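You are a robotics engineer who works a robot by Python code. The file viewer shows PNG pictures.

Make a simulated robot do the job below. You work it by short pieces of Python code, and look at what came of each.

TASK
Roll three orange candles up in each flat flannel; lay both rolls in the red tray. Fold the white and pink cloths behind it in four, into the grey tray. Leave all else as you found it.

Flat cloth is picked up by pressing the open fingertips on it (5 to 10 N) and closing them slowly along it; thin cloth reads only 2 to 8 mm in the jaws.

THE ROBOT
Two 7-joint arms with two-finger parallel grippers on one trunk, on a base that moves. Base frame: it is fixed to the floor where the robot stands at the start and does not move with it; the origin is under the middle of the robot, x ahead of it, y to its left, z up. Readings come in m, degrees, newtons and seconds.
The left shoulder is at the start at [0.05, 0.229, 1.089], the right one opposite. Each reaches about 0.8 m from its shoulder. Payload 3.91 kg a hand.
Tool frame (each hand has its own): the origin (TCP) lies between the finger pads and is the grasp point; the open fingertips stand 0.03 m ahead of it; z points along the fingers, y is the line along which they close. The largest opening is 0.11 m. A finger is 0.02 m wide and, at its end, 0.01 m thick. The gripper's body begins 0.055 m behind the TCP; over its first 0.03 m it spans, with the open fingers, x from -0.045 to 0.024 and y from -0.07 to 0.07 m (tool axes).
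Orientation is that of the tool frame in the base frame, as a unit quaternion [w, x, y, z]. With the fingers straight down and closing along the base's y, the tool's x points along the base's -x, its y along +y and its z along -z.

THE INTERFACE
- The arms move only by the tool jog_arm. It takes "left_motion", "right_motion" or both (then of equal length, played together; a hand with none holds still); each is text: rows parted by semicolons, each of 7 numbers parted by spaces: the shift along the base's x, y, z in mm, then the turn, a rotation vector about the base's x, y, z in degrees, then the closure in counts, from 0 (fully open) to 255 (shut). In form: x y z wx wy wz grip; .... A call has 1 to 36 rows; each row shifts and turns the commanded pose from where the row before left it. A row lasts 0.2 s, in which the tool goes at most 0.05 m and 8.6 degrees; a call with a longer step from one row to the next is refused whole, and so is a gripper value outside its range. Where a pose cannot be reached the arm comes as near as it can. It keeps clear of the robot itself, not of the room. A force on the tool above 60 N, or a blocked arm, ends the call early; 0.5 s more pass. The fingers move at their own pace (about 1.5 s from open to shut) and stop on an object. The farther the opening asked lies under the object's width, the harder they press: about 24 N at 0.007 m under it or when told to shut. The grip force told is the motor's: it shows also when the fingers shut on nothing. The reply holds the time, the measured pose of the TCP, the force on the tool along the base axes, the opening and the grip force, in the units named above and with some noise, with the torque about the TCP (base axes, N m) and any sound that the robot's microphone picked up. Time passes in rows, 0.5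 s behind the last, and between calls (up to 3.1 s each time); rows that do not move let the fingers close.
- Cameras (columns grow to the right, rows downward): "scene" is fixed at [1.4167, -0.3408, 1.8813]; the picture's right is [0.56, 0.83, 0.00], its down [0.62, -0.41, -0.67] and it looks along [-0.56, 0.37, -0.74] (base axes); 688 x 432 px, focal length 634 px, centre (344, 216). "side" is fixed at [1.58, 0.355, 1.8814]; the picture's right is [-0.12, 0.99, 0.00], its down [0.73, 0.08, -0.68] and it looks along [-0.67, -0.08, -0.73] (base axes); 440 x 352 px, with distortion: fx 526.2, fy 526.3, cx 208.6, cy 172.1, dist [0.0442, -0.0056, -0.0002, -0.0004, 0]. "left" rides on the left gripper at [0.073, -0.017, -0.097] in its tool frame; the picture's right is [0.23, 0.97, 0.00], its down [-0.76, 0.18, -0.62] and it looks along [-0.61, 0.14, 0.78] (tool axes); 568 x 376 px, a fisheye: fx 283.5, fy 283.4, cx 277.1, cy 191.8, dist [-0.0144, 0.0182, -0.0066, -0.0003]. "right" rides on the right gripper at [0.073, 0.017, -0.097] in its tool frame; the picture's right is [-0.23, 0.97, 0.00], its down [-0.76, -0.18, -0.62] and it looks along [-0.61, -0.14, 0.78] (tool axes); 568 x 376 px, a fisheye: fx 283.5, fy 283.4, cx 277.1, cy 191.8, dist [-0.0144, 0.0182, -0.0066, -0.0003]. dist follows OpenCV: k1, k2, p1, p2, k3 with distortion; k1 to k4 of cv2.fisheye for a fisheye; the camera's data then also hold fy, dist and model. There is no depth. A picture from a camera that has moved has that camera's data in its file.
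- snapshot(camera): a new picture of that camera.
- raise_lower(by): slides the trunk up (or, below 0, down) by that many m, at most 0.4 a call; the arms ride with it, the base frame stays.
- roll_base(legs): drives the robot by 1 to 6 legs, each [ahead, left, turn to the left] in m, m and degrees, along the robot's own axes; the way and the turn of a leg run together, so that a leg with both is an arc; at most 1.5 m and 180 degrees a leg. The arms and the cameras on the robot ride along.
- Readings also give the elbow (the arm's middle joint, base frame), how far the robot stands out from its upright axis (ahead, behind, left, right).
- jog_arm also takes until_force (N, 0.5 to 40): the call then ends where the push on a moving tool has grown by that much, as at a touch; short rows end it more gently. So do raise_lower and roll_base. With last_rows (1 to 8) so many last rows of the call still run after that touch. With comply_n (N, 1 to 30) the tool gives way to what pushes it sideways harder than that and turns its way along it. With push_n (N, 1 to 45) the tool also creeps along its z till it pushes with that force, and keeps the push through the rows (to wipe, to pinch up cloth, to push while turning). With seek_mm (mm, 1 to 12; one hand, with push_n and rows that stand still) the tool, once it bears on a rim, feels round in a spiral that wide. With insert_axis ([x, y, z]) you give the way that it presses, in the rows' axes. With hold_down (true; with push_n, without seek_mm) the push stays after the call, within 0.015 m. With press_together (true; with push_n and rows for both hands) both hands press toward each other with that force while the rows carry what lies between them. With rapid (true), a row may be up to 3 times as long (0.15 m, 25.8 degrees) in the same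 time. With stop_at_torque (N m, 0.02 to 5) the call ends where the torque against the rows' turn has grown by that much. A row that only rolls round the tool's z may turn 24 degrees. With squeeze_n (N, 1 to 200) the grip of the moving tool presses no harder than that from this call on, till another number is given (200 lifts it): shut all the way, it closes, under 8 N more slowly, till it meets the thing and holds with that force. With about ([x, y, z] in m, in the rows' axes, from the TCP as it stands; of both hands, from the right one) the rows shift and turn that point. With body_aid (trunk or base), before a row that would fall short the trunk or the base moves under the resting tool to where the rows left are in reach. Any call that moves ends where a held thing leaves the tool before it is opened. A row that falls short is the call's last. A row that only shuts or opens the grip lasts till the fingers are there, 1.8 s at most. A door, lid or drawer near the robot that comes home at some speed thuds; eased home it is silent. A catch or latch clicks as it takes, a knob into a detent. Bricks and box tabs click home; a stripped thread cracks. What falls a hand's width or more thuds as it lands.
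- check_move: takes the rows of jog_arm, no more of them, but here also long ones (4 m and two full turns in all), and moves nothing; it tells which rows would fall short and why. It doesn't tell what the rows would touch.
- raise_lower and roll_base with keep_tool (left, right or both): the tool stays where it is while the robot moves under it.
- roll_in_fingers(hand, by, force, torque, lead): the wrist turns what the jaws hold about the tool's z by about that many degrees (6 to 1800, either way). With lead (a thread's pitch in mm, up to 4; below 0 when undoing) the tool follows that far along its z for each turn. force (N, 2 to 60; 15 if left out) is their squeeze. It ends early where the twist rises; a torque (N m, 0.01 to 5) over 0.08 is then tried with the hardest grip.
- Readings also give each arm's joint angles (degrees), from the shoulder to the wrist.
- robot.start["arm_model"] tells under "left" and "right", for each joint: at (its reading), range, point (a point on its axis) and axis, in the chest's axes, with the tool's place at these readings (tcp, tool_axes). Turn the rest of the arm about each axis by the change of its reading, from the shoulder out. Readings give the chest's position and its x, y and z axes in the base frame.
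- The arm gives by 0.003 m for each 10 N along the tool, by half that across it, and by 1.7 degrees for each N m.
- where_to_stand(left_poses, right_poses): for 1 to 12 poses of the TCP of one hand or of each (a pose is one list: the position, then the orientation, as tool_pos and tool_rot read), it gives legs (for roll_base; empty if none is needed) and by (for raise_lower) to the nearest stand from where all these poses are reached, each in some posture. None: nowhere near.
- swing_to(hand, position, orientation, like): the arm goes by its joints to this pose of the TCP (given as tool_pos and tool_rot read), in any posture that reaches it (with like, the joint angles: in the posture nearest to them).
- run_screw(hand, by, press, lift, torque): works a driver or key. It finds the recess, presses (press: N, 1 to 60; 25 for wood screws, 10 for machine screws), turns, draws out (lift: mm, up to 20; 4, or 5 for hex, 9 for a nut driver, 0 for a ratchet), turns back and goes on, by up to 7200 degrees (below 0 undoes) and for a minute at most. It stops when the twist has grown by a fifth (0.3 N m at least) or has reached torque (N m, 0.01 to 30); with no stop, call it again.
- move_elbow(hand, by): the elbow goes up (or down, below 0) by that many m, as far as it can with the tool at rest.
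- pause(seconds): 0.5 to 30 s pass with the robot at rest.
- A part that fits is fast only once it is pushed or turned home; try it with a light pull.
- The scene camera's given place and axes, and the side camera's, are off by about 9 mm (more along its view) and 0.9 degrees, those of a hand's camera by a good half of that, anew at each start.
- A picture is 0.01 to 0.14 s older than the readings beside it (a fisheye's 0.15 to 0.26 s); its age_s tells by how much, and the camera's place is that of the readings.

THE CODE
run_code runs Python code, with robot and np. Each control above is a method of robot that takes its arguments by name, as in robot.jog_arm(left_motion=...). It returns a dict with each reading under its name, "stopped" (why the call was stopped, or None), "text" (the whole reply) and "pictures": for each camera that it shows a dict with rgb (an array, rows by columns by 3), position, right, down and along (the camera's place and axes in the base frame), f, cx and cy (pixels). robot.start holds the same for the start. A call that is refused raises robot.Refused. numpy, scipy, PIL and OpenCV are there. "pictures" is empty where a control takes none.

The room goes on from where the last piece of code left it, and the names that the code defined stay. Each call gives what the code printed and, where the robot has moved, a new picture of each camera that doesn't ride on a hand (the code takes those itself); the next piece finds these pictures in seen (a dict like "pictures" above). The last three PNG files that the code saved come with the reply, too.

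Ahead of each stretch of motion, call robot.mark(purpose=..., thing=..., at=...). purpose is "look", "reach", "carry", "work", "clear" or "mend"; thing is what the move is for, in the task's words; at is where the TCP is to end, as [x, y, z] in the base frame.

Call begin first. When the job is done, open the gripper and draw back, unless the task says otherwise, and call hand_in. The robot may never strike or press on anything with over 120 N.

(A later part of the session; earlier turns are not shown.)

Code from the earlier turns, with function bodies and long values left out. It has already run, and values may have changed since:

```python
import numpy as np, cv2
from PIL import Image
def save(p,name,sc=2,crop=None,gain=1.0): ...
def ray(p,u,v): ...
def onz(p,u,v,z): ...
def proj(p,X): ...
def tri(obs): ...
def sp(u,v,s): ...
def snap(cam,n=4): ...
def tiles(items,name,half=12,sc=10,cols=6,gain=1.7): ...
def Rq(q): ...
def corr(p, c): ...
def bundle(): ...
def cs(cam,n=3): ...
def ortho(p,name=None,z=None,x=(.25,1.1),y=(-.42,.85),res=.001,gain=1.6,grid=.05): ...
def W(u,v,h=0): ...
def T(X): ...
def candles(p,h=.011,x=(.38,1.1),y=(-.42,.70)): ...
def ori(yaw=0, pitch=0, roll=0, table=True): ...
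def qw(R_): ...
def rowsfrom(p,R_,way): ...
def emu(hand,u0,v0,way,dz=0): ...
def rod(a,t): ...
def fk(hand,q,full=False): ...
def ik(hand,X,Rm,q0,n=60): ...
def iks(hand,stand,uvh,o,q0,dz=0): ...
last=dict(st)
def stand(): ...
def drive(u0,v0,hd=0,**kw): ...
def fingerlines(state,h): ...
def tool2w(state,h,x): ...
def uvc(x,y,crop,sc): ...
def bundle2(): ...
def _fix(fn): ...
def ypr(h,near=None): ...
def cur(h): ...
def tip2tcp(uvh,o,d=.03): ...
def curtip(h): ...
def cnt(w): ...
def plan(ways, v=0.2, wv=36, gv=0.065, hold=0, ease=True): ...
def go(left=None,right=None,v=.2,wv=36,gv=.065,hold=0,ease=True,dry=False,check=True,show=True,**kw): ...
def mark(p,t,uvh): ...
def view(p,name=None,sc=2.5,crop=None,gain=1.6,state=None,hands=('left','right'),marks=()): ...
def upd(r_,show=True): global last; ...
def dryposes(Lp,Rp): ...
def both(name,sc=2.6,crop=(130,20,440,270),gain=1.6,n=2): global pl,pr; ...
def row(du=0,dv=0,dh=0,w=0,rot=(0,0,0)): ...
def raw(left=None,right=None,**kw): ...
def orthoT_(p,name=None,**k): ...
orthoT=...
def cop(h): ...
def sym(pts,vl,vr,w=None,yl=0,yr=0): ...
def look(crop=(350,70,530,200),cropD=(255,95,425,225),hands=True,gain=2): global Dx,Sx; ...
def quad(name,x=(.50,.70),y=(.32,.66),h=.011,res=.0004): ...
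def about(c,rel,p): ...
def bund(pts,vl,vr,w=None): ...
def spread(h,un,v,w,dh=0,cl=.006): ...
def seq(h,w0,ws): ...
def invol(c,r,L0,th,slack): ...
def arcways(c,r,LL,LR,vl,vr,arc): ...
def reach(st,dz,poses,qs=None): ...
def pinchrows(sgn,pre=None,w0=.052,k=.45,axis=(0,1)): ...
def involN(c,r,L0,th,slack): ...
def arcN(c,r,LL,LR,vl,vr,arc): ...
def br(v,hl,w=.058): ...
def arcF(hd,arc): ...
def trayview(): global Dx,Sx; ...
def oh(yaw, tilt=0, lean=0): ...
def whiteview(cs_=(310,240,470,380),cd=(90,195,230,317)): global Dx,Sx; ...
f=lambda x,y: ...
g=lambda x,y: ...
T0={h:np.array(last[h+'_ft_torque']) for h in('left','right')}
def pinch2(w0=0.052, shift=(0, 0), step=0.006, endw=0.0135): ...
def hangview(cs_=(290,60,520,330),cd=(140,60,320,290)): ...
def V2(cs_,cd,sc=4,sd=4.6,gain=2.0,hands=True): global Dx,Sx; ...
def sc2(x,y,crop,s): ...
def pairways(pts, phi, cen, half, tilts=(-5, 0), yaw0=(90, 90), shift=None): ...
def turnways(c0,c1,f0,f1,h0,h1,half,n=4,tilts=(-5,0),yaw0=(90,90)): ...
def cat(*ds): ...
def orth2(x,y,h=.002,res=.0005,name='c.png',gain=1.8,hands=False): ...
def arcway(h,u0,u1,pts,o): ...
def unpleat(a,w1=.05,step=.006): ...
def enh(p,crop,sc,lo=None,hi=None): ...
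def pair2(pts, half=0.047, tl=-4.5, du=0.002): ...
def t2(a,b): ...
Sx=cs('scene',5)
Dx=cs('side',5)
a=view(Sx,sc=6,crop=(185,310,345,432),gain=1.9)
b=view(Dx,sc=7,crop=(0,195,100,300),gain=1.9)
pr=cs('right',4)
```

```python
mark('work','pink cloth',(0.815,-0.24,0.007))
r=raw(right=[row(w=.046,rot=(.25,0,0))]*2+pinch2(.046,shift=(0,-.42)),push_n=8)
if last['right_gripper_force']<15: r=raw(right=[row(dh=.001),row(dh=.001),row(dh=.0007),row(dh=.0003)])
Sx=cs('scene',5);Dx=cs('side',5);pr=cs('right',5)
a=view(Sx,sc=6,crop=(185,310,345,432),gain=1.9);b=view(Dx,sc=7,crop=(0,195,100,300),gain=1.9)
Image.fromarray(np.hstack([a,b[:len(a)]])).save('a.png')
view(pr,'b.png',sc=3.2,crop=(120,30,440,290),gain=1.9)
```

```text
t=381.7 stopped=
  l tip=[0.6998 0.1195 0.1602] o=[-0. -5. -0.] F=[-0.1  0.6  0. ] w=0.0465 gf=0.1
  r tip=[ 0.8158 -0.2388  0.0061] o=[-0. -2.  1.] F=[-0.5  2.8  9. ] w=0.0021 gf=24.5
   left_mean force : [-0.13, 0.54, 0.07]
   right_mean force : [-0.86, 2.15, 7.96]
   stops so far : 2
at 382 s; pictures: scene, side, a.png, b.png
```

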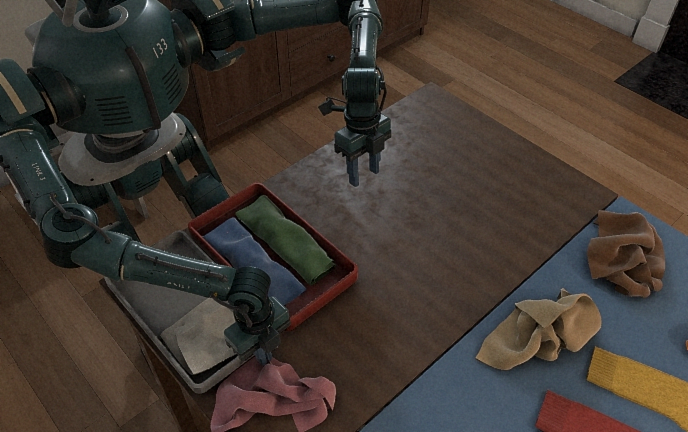

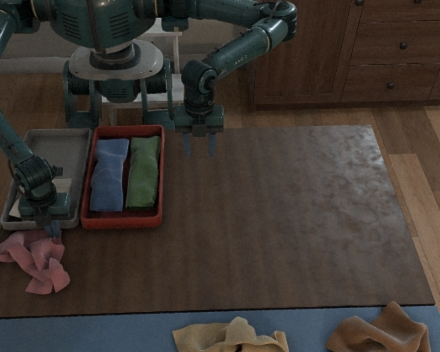

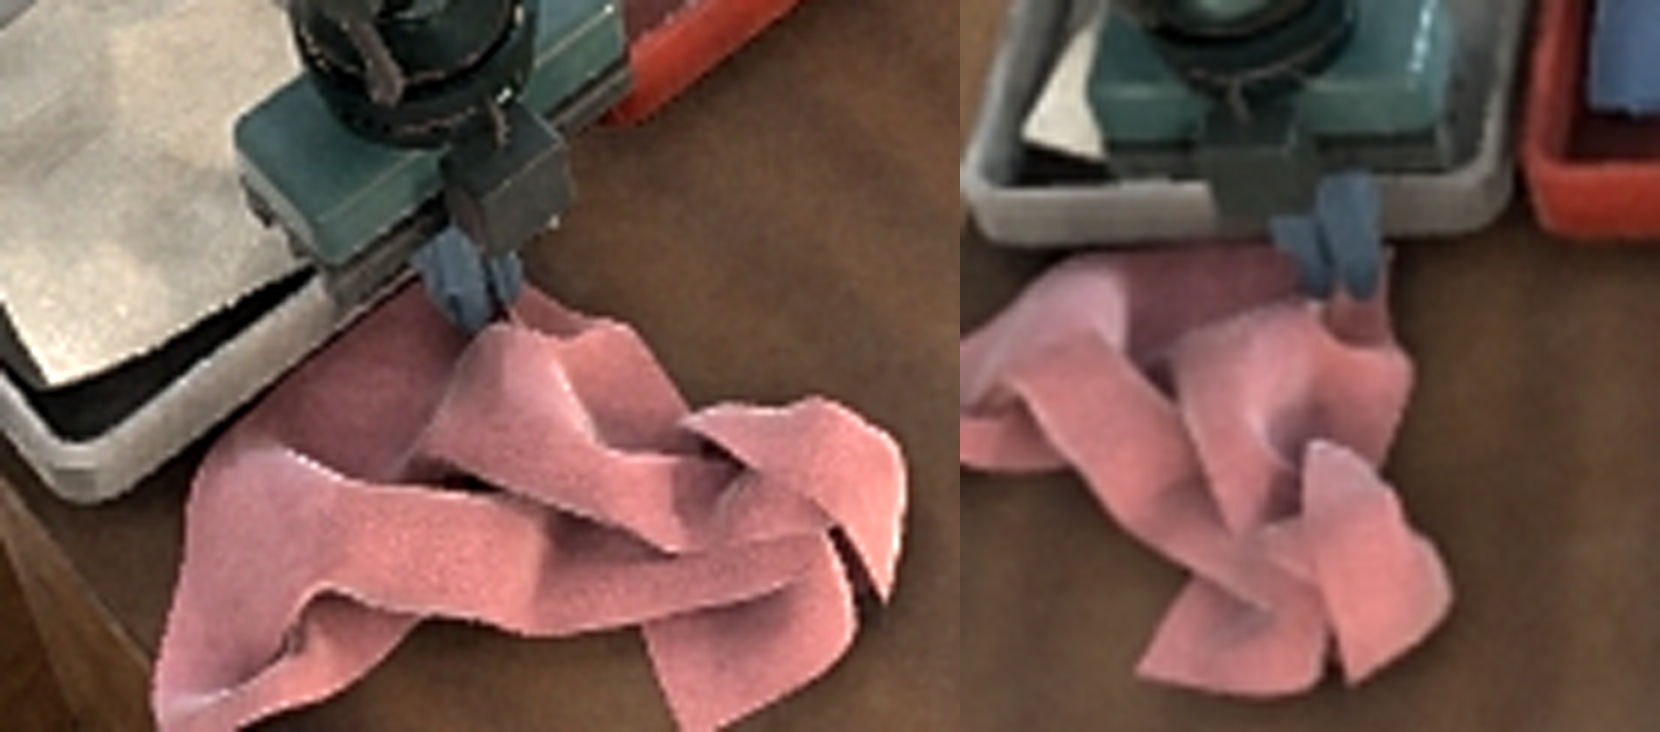

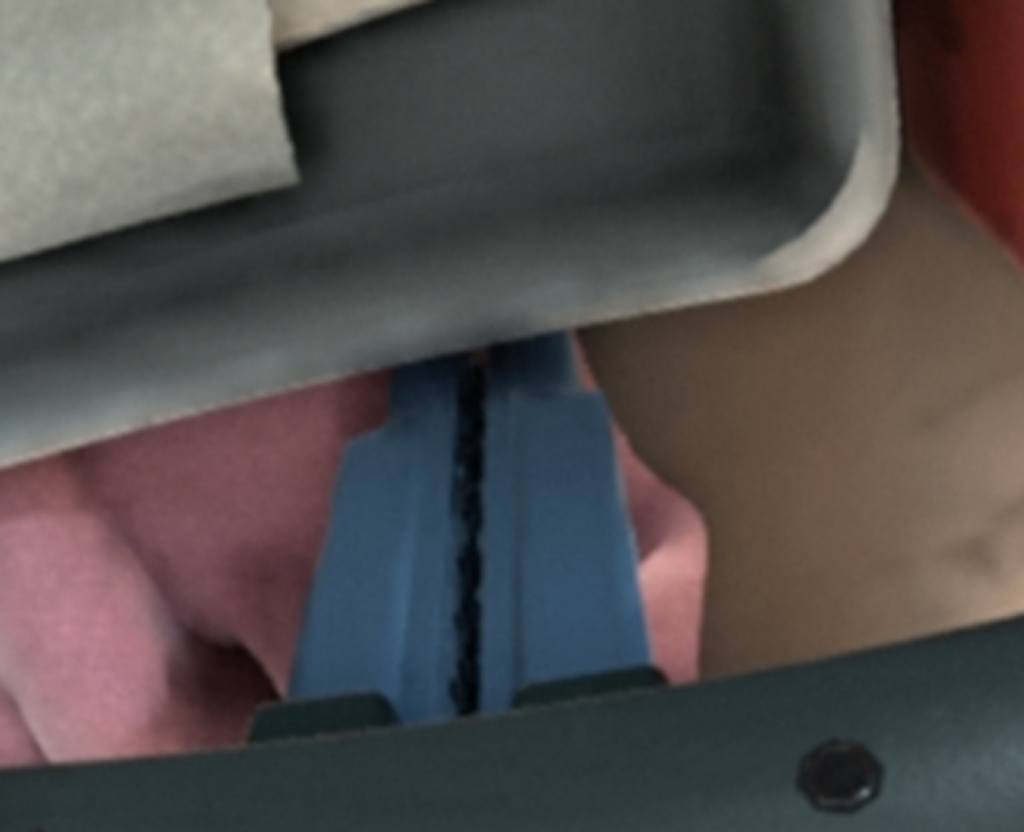

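```python
mark('carry','pink cloth',(0.90,0.05,0.37))
r=go(right=[((.820,-.239,.025),oh(0,-3,.5),None),((.84,-.24,.09),oh(0,-12),None),((.85,-.245,.22),oh(0,-22),None),((.845,-.24,.37),oh(0,-27),None)],v=[.06,.14,.18,.16])
Sx=cs('scene',5);Dx=cs('side',5);pr=cs('right',3);pl=cs('left',3)
a=view(Sx,sc=4,crop=(160,200,400,432),gain=1.9);b=view(Dx,sc=4,crop=(0,90,130,322),gain=1.9)
Image.fromarray(np.hstack([a,b[:len(a)]])).save('a.png')
both('b.png',sc=1.6,crop=(0,0,568,320))
```

```text
t=385.0 stopped=
  l tip=[0.7003 0.1192 0.1599] o=[-0. -5. -0.] F=[0.1 0.5 0.3] w=0.0465 gf=0.1
  r tip=[ 0.845  -0.2416  0.365 ] o=[  0. -27.  -0.] F=[-0.2  0.4  0.1] w=0.0021 gf=24.2
   stops so far : 2
at 387 s; pictures: scene, side, a.png, b.png
```

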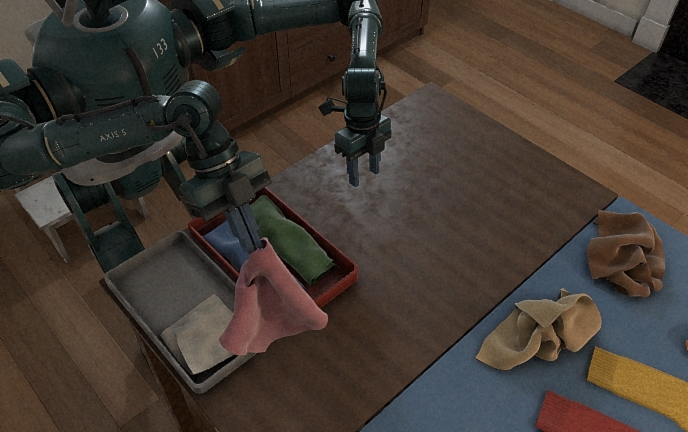

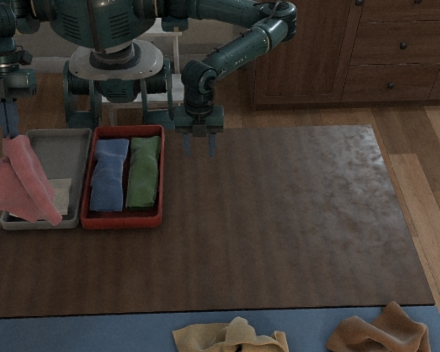

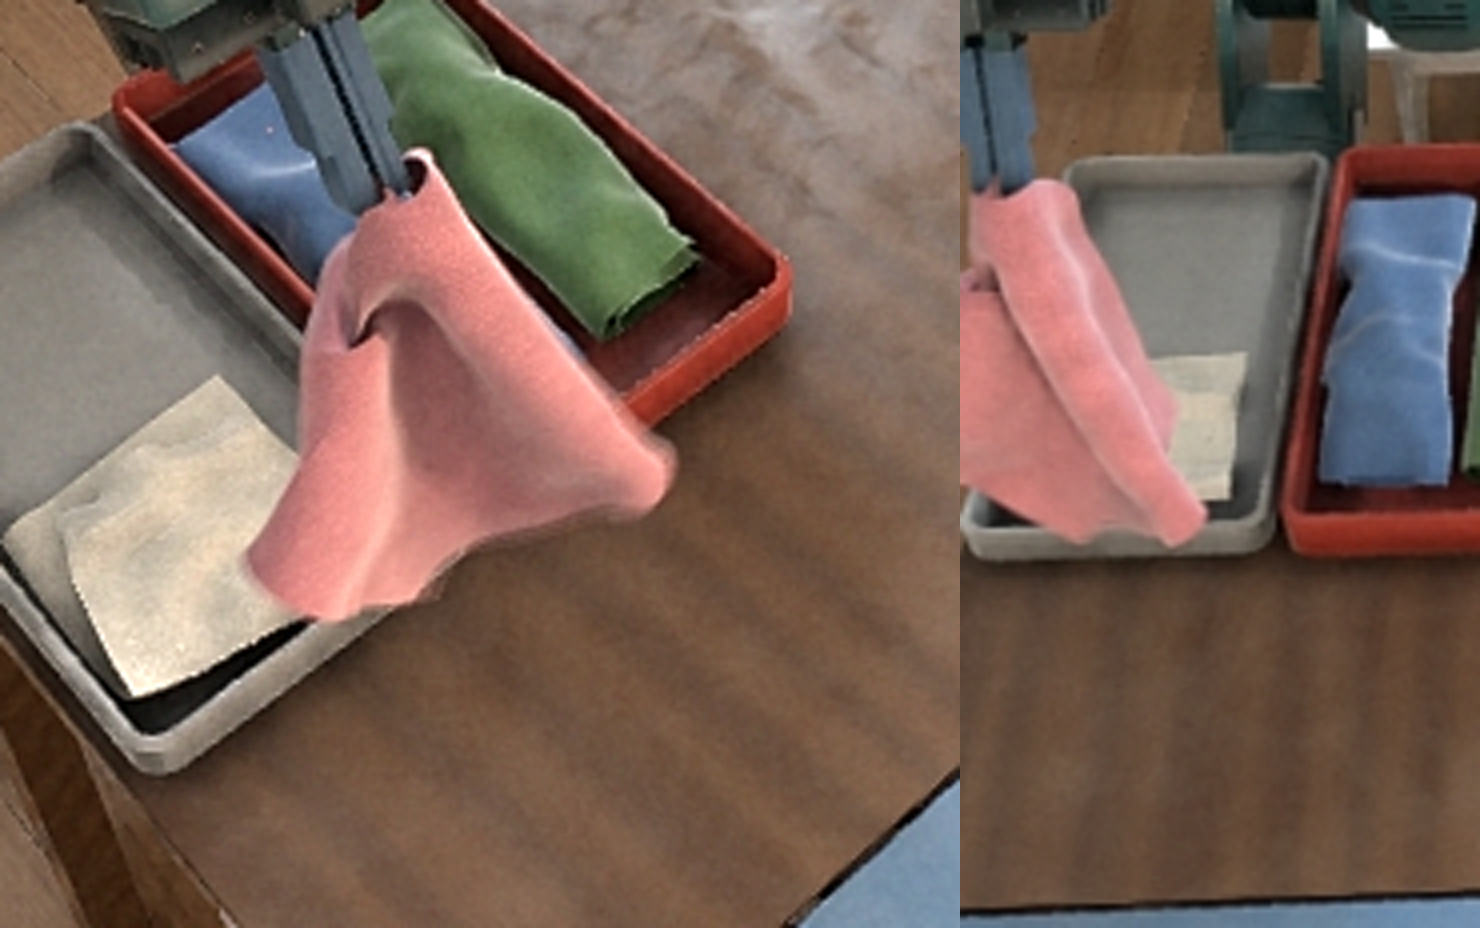

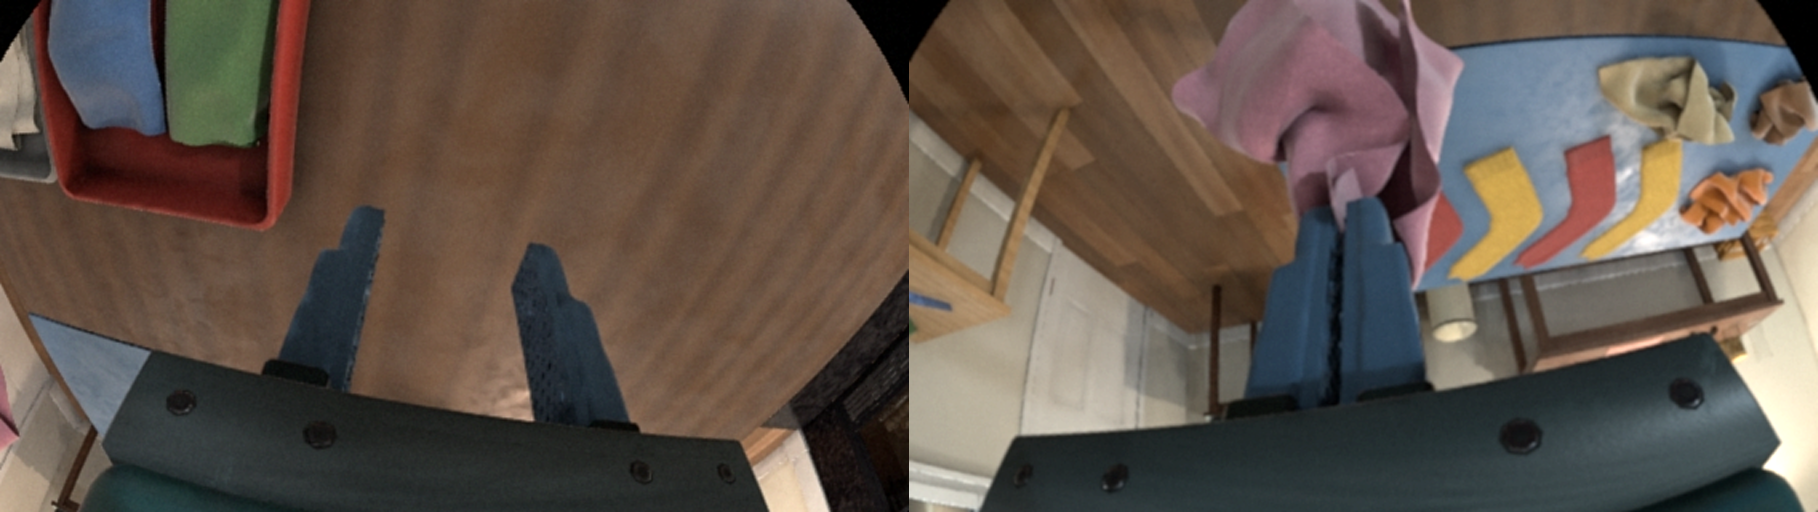

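```python
r=drive(.283,.12,0)
Sx=cs('scene',3);Dx=cs('side',3)
a=view(Sx,sc=5,crop=(290,130,480,330),gain=1.9);b=view(Dx,sc=5,crop=(90,100,250,300),gain=1.9)
Image.fromarray(np.hstack([a,b[:len(a)]])).save('a.png')
both('b.png',sc=1.6,crop=(0,0,568,376))
```

```text
t=390.4 stopped=
  l tip=[0.7611 0.3963 0.1602] o=[ 0. -5. -0.] F=[-0.3  0.1  0.4] w=0.0465 gf=0.1
  r tip=[0.9079 0.0353 0.3651] o=[  0. -27.  -0.] F=[-0.2 -0.2  0.3] w=0.0021 gf=23.8
   stops so far : 2
stand [0.2846 0.1215 0.4   ]
at 392 s; pictures: scene, side, a.png, b.png
```

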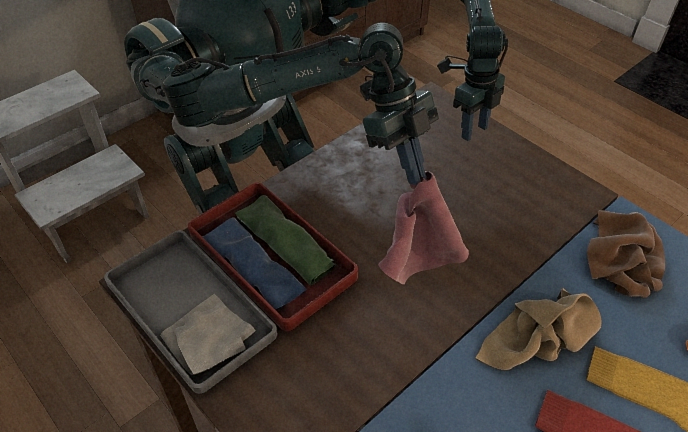

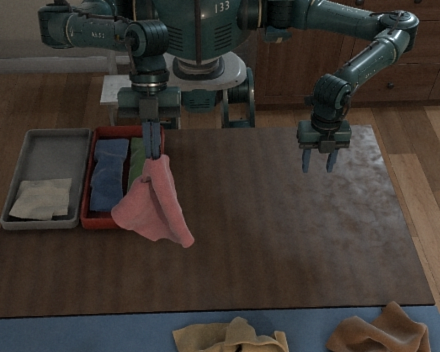

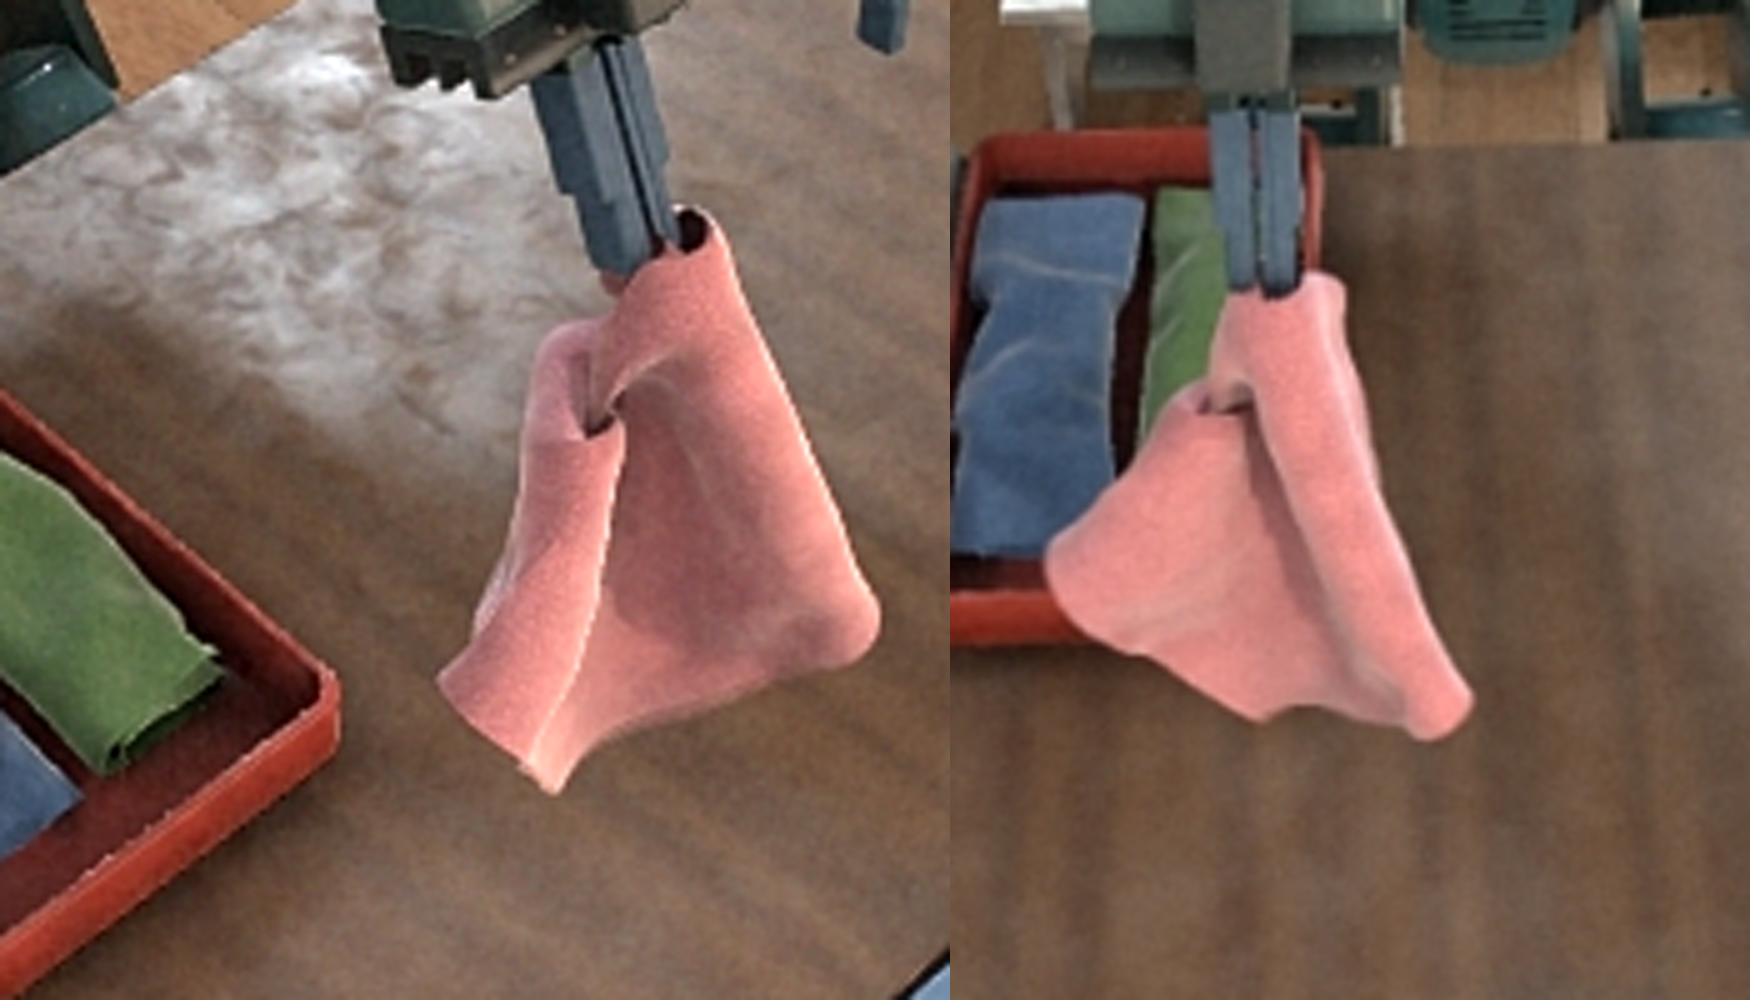

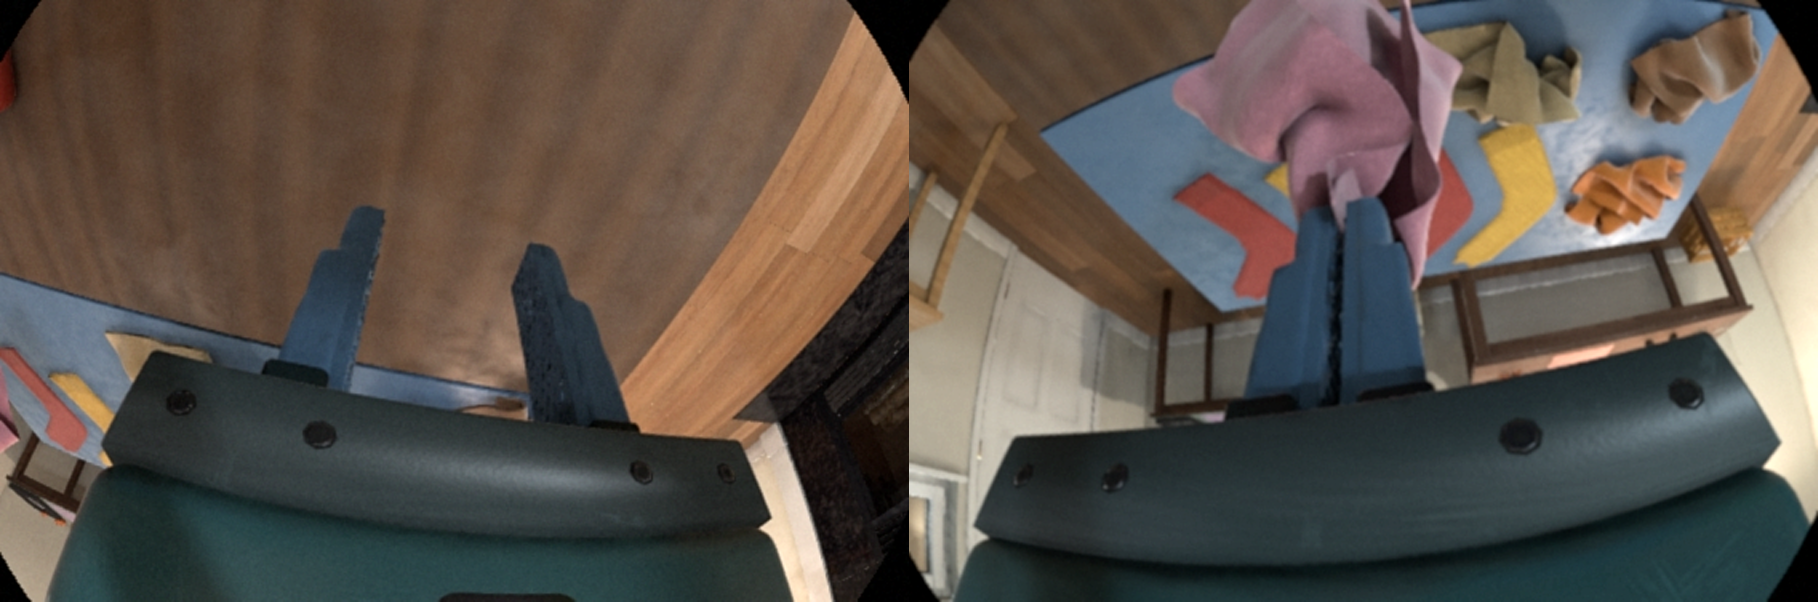

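```python
Sx=cs('scene',3);Dx=cs('side',3);pr=cs('right',3)
def t3(a,b):
    X,e=tri([(Sx,*sc2(*a,(290,130),5)),(Dx,*sc2(b[0]-950,b[1],(90,100),5))]); return T(X).round(3),e
for nm,a,b in(('T1',(865,640),(1450,730)),('C',(555,795),(1265,720)),('T2',(440,685),(1048,570)),('top',(700,208),(1335,275))):
    print(nm,*t3(a,b))
# the hem A->B as seen from the hand camera, cut at the distance it has from the grip
G=W(*curtip('right'))
for x,y in((1420,280),(1440,190),(1412,125),(1403,5)):
    o,d=ray(pr,*sc2(x-909,y,(0,0),1.6)); print((x,y),[T(o+d*s).round(3).tolist() for s in(.15,.2,.25,.3,.35)])
view(pr,'b.png',sc=4,crop=(140,0,380,200),gain=1.8)
a=view(Sx,sc=5,crop=(340,150,480,310),gain=1.9);b=view(Dx,sc=6,crop=(90,130,220,264),gain=1.9)
Image.fromarray(np.hstack([a,b[:len(a)]])).save('a.png')
```

```text
T1 [0.984 0.097 0.181] [0.0008, 0.0008]
C [0.919 0.011 0.098] [0.0003, 0.0003]
T2 [ 0.928 -0.064  0.233] [0.007, 0.007]
top [0.909 0.059 0.372] [0.0007, 0.0007]
(1420, 280) [[0.931, 0.055, 0.374], [0.976, 0.056, 0.351], [1.02, 0.057, 0.328], [1.065, 0.058, 0.305], [1.109, 0.059, 0.282]]
(1440, 190) [[0.916, 0.067, 0.351], [0.955, 0.072, 0.32], [0.994, 0.077, 0.289], [1.033, 0.082, 0.258], [1.072, 0.087, 0.228]]
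(1412, 125) [[0.901, 0.062, 0.334], [0.935, 0.066, 0.297], [0.969, 0.069, 0.261], [1.003, 0.072, 0.225], [1.037, 0.076, 0.188]]
(1403, 5) [[0.868, 0.067, 0.311], [0.892, 0.072, 0.267], [0.915, 0.077, 0.223], [0.939, 0.082, 0.179], [0.962, 0.087, 0.135]]
at 393 s; pictures: b.png, a.png
```

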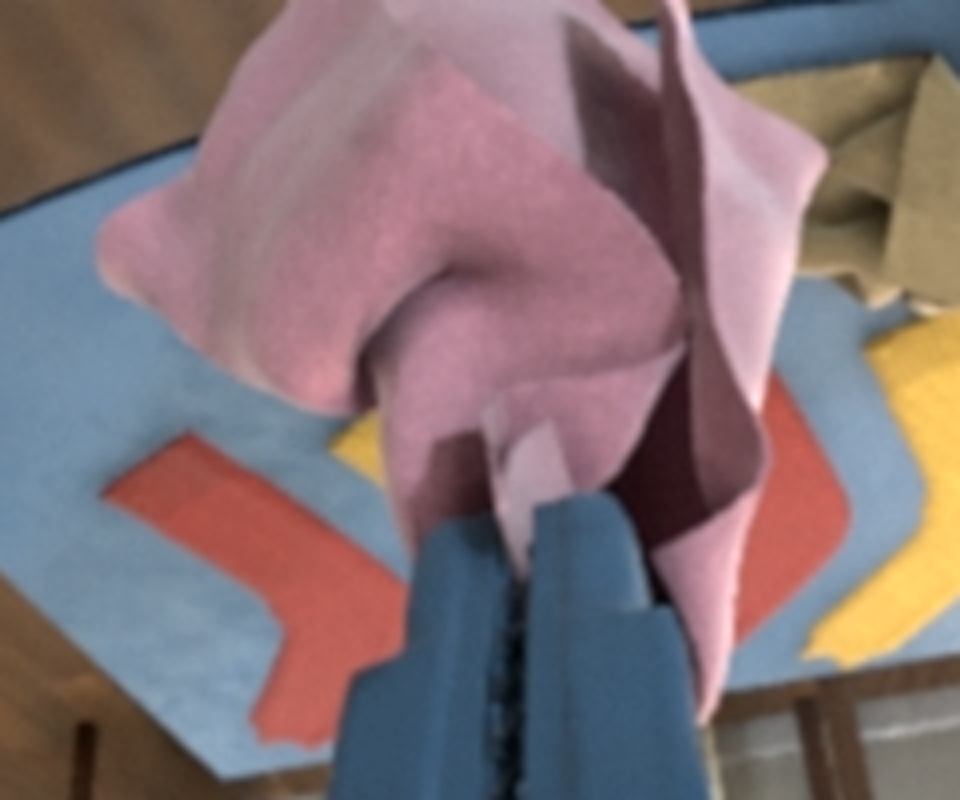

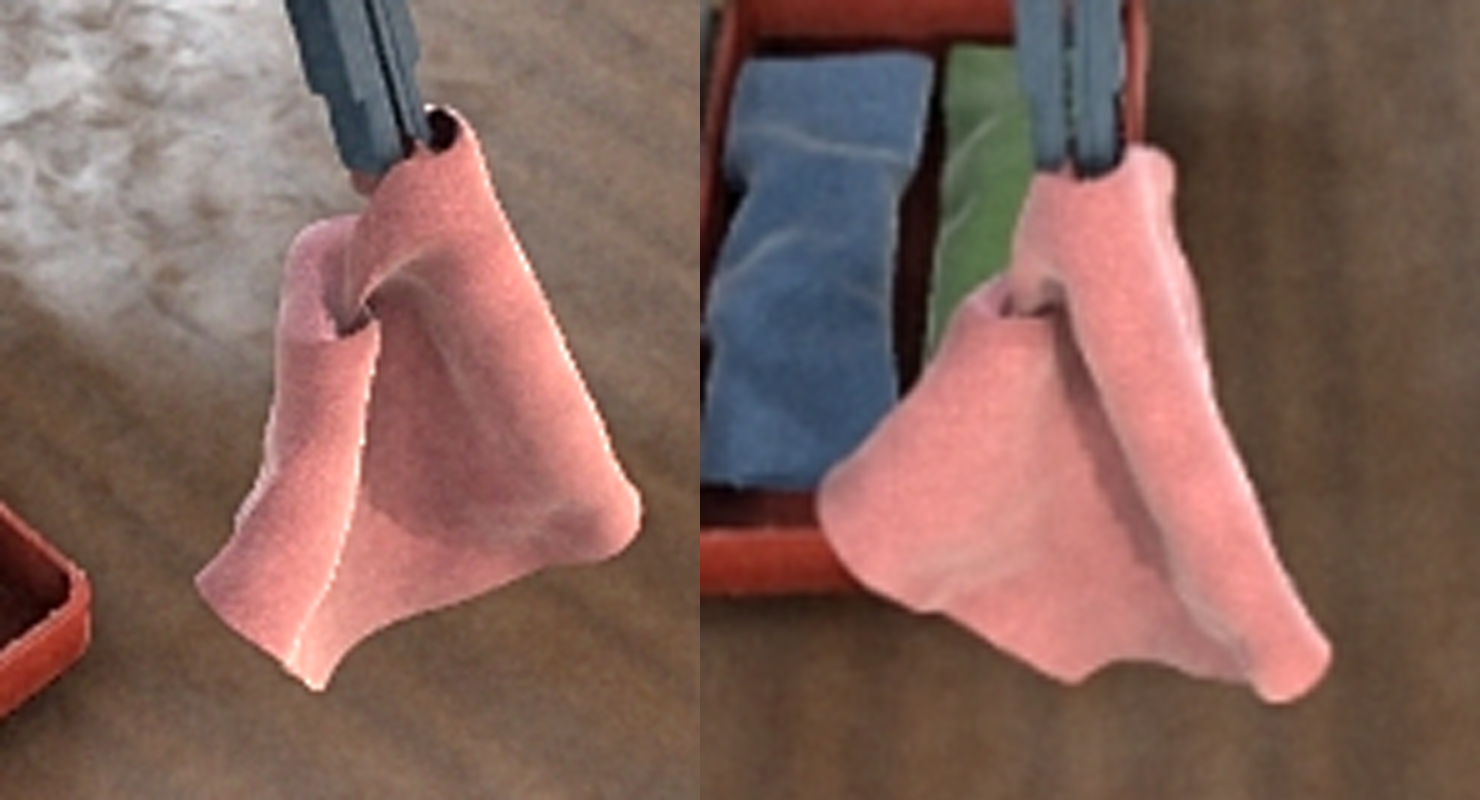

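```python
mark('carry','pink cloth',(0.575,0.2,0.025))
r=go(right=[((.895,.10,.345),(-20,-23,4),None),((.865,.175,.315),(-45,-17,7),None)],v=.09,wv=25)
Sx=cs('scene',2);Dx=cs('side',2)
a=view(Sx,sc=5,crop=(340,110,520,290),gain=1.9);b=view(Dx,sc=6,crop=(150,110,300,260),gain=1.9)
Image.fromarray(np.hstack([a,b[:len(a)]])).save('a.png')
both('b.png',sc=1.6,crop=(0,0,568,376))
```

```text
t=396.2 stopped=
  l tip=[0.761  0.3967 0.1599] o=[ 0. -5. -0.] F=[-0.1  0.3  0.4] w=0.0465 gf=0.0
  r tip=[0.8657 0.176  0.3149] o=[-45. -17.   7.] F=[0.1 0.1 0.2] w=0.0021 gf=24.2
   stops so far : 2
at 397 s; pictures: scene, side, a.png, b.png
```

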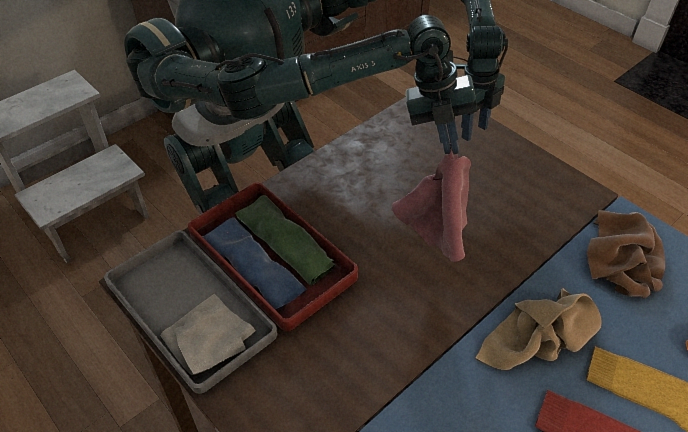

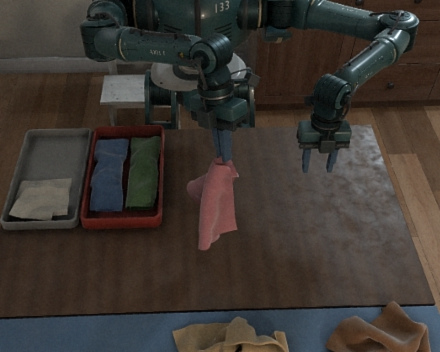

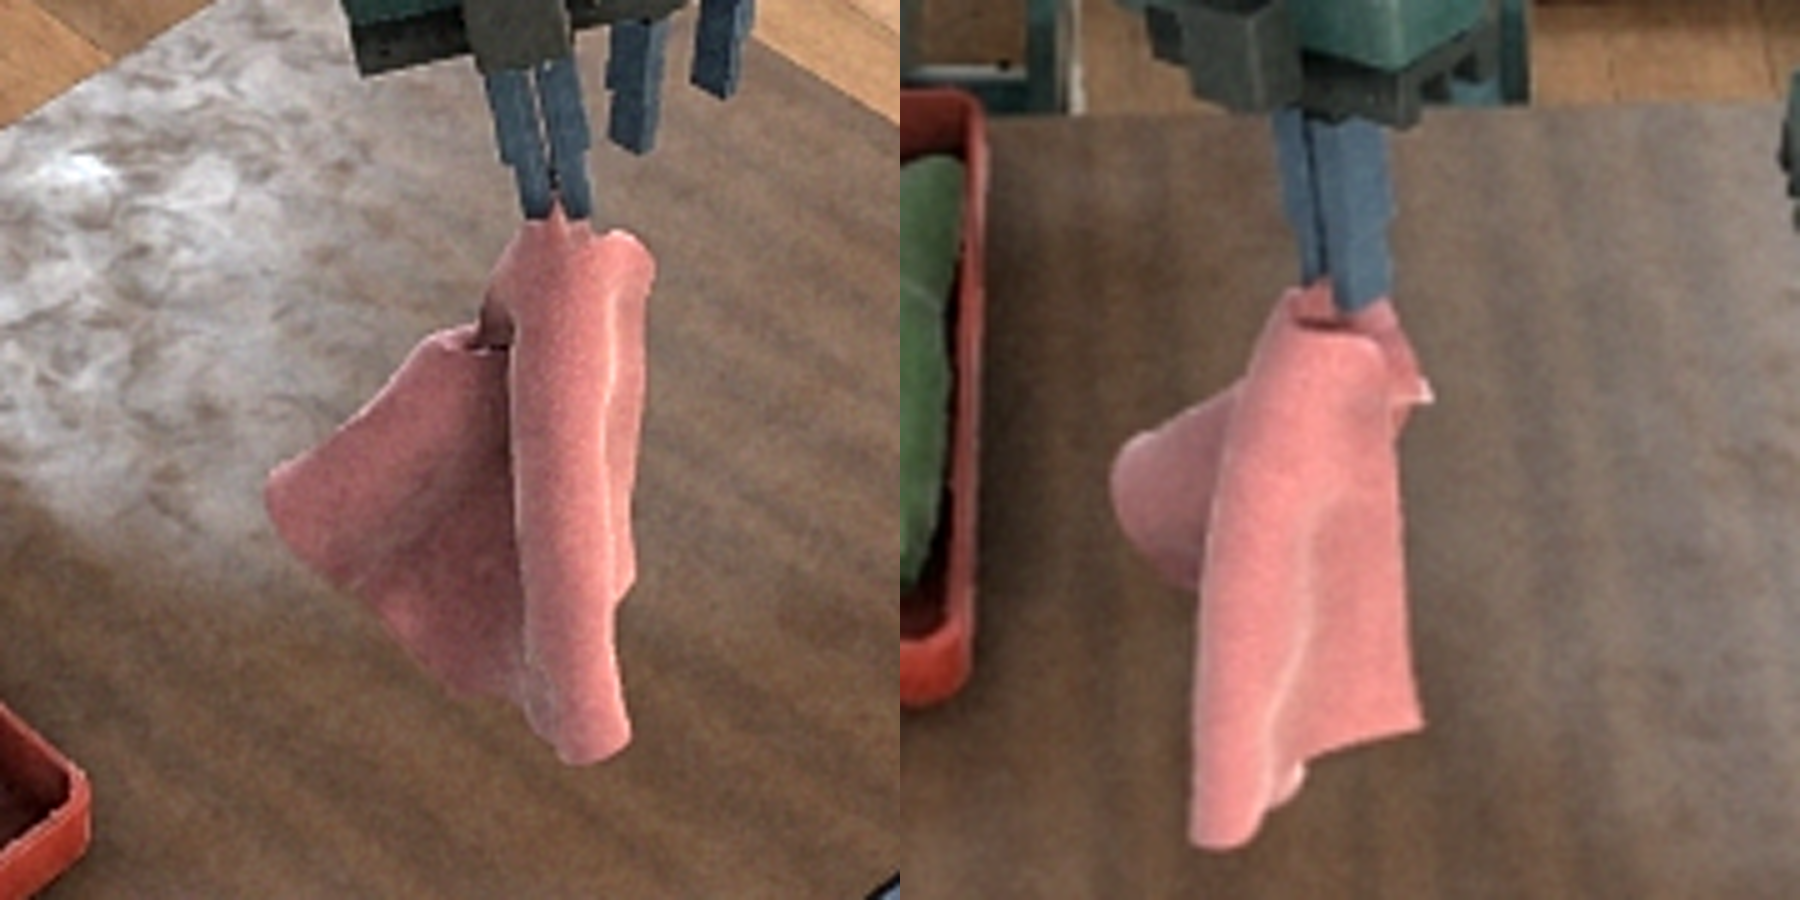

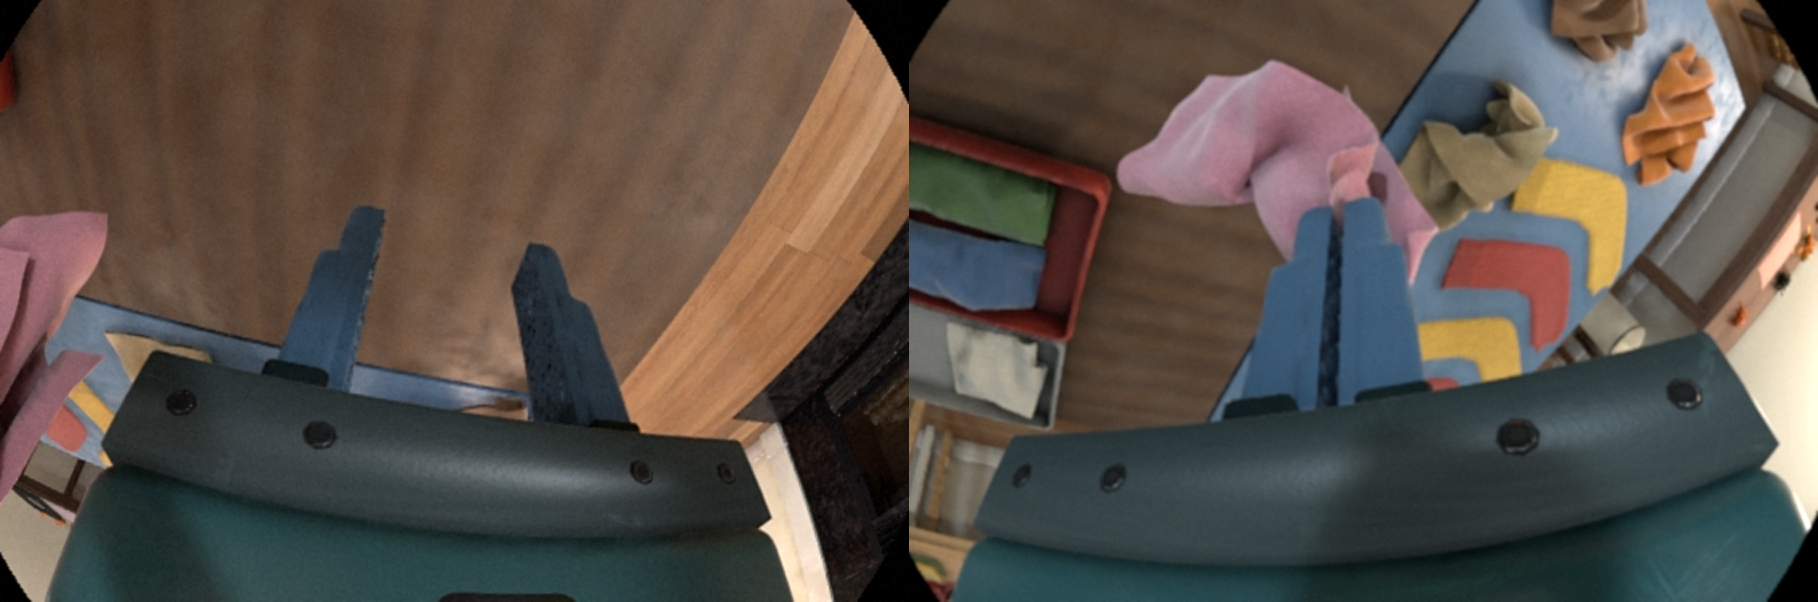

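```python
def t3(a,b):
    X,e=tri([(Sx,*sc2(*a,(340,110),5)),(Dx,*sc2(b[0]-900,b[1],(150,110),6))]); return T(X).round(3),e
for nm,a,b in(('T1',(595,765),(1222,850)),('B',(634,578),(1426,728)),('T2',(266,490),(1112,480)),('C',(460,695),(1290,800))):
    print(nm,*t3(a,b))
X,e=tri([(pl,*sc2(28,252,(0,0),1.6)),(Dx,*sc2(1426-900,728,(150,110),6))]);print('B by left cam',T(X).round(3),e)
X,e=tri([(pl,*sc2(105,213,(0,0),1.6)),(Dx,*sc2(1300-900,790,(150,110),6))]);print('C by left cam',T(X).round(3),e)
view(pl,'b.png',sc=4,crop=(0,100,140,340),gain=2)
```

```text
T1 [0.961 0.125 0.122] [0.0009, 0.0009]
B [0.913 0.202 0.13 ] [0.0, 0.0]
T2 [0.818 0.089 0.176] [0.008, 0.008]
C [0.878 0.155 0.049] [0.0082, 0.0082]
B by left cam [0.865 0.177 0.11 ] [0.0387, 0.0387]
C by left cam [0.872 0.153 0.039] [0.0045, 0.0045]
at 397 s; pictures: b.png
```

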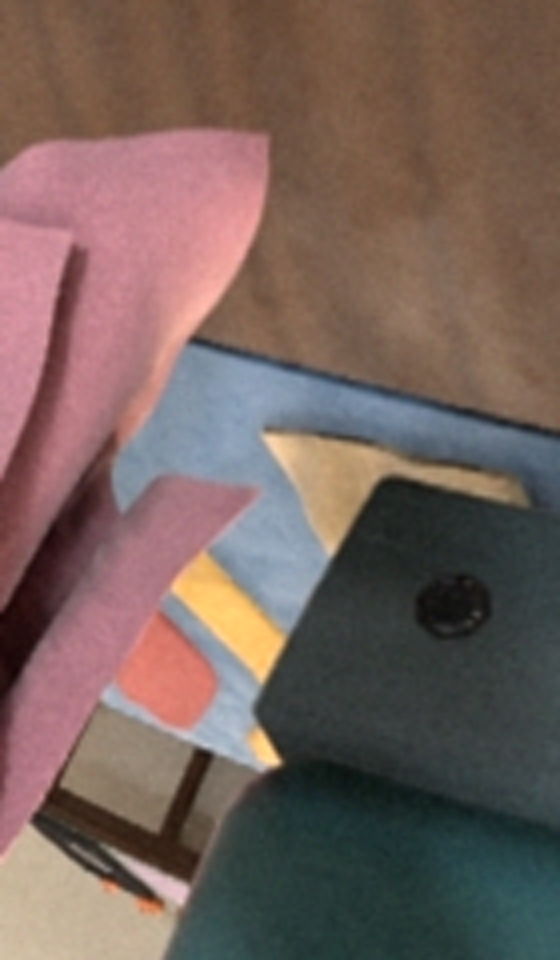

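```python
r=go(right=[((.835,.186,.283),(-45,-15,6),None),((.775,.205,.235),(-45,-12,5),None),((.70,.228,.155),(-43,-8,3),None),((.63,.25,.078),(-35,-3,1),None),((.58,.265,.03),(-15,0,0),None)],v=.11,wv=30)
V2((340,110,500,260),(190,130,320,250),sc=6,sd=7,gain=1.8)
orth2((.52,.92),(.08,.38),h=.004,res=.0005)
```

```text
t=403.3 stopped=
  l tip=[0.761  0.3969 0.1599] o=[ 0. -5. -0.] F=[0.2 0.6 0.1] w=0.0465 gf=0.0
  r tip=[0.5796 0.2653 0.0302] o=[-15.   0.   0.] F=[-0.4  0.   0.2] w=0.0021 gf=23.9
   stops so far : 2
at 403 s; pictures: scene, side, a.png, b.png, c.png
```

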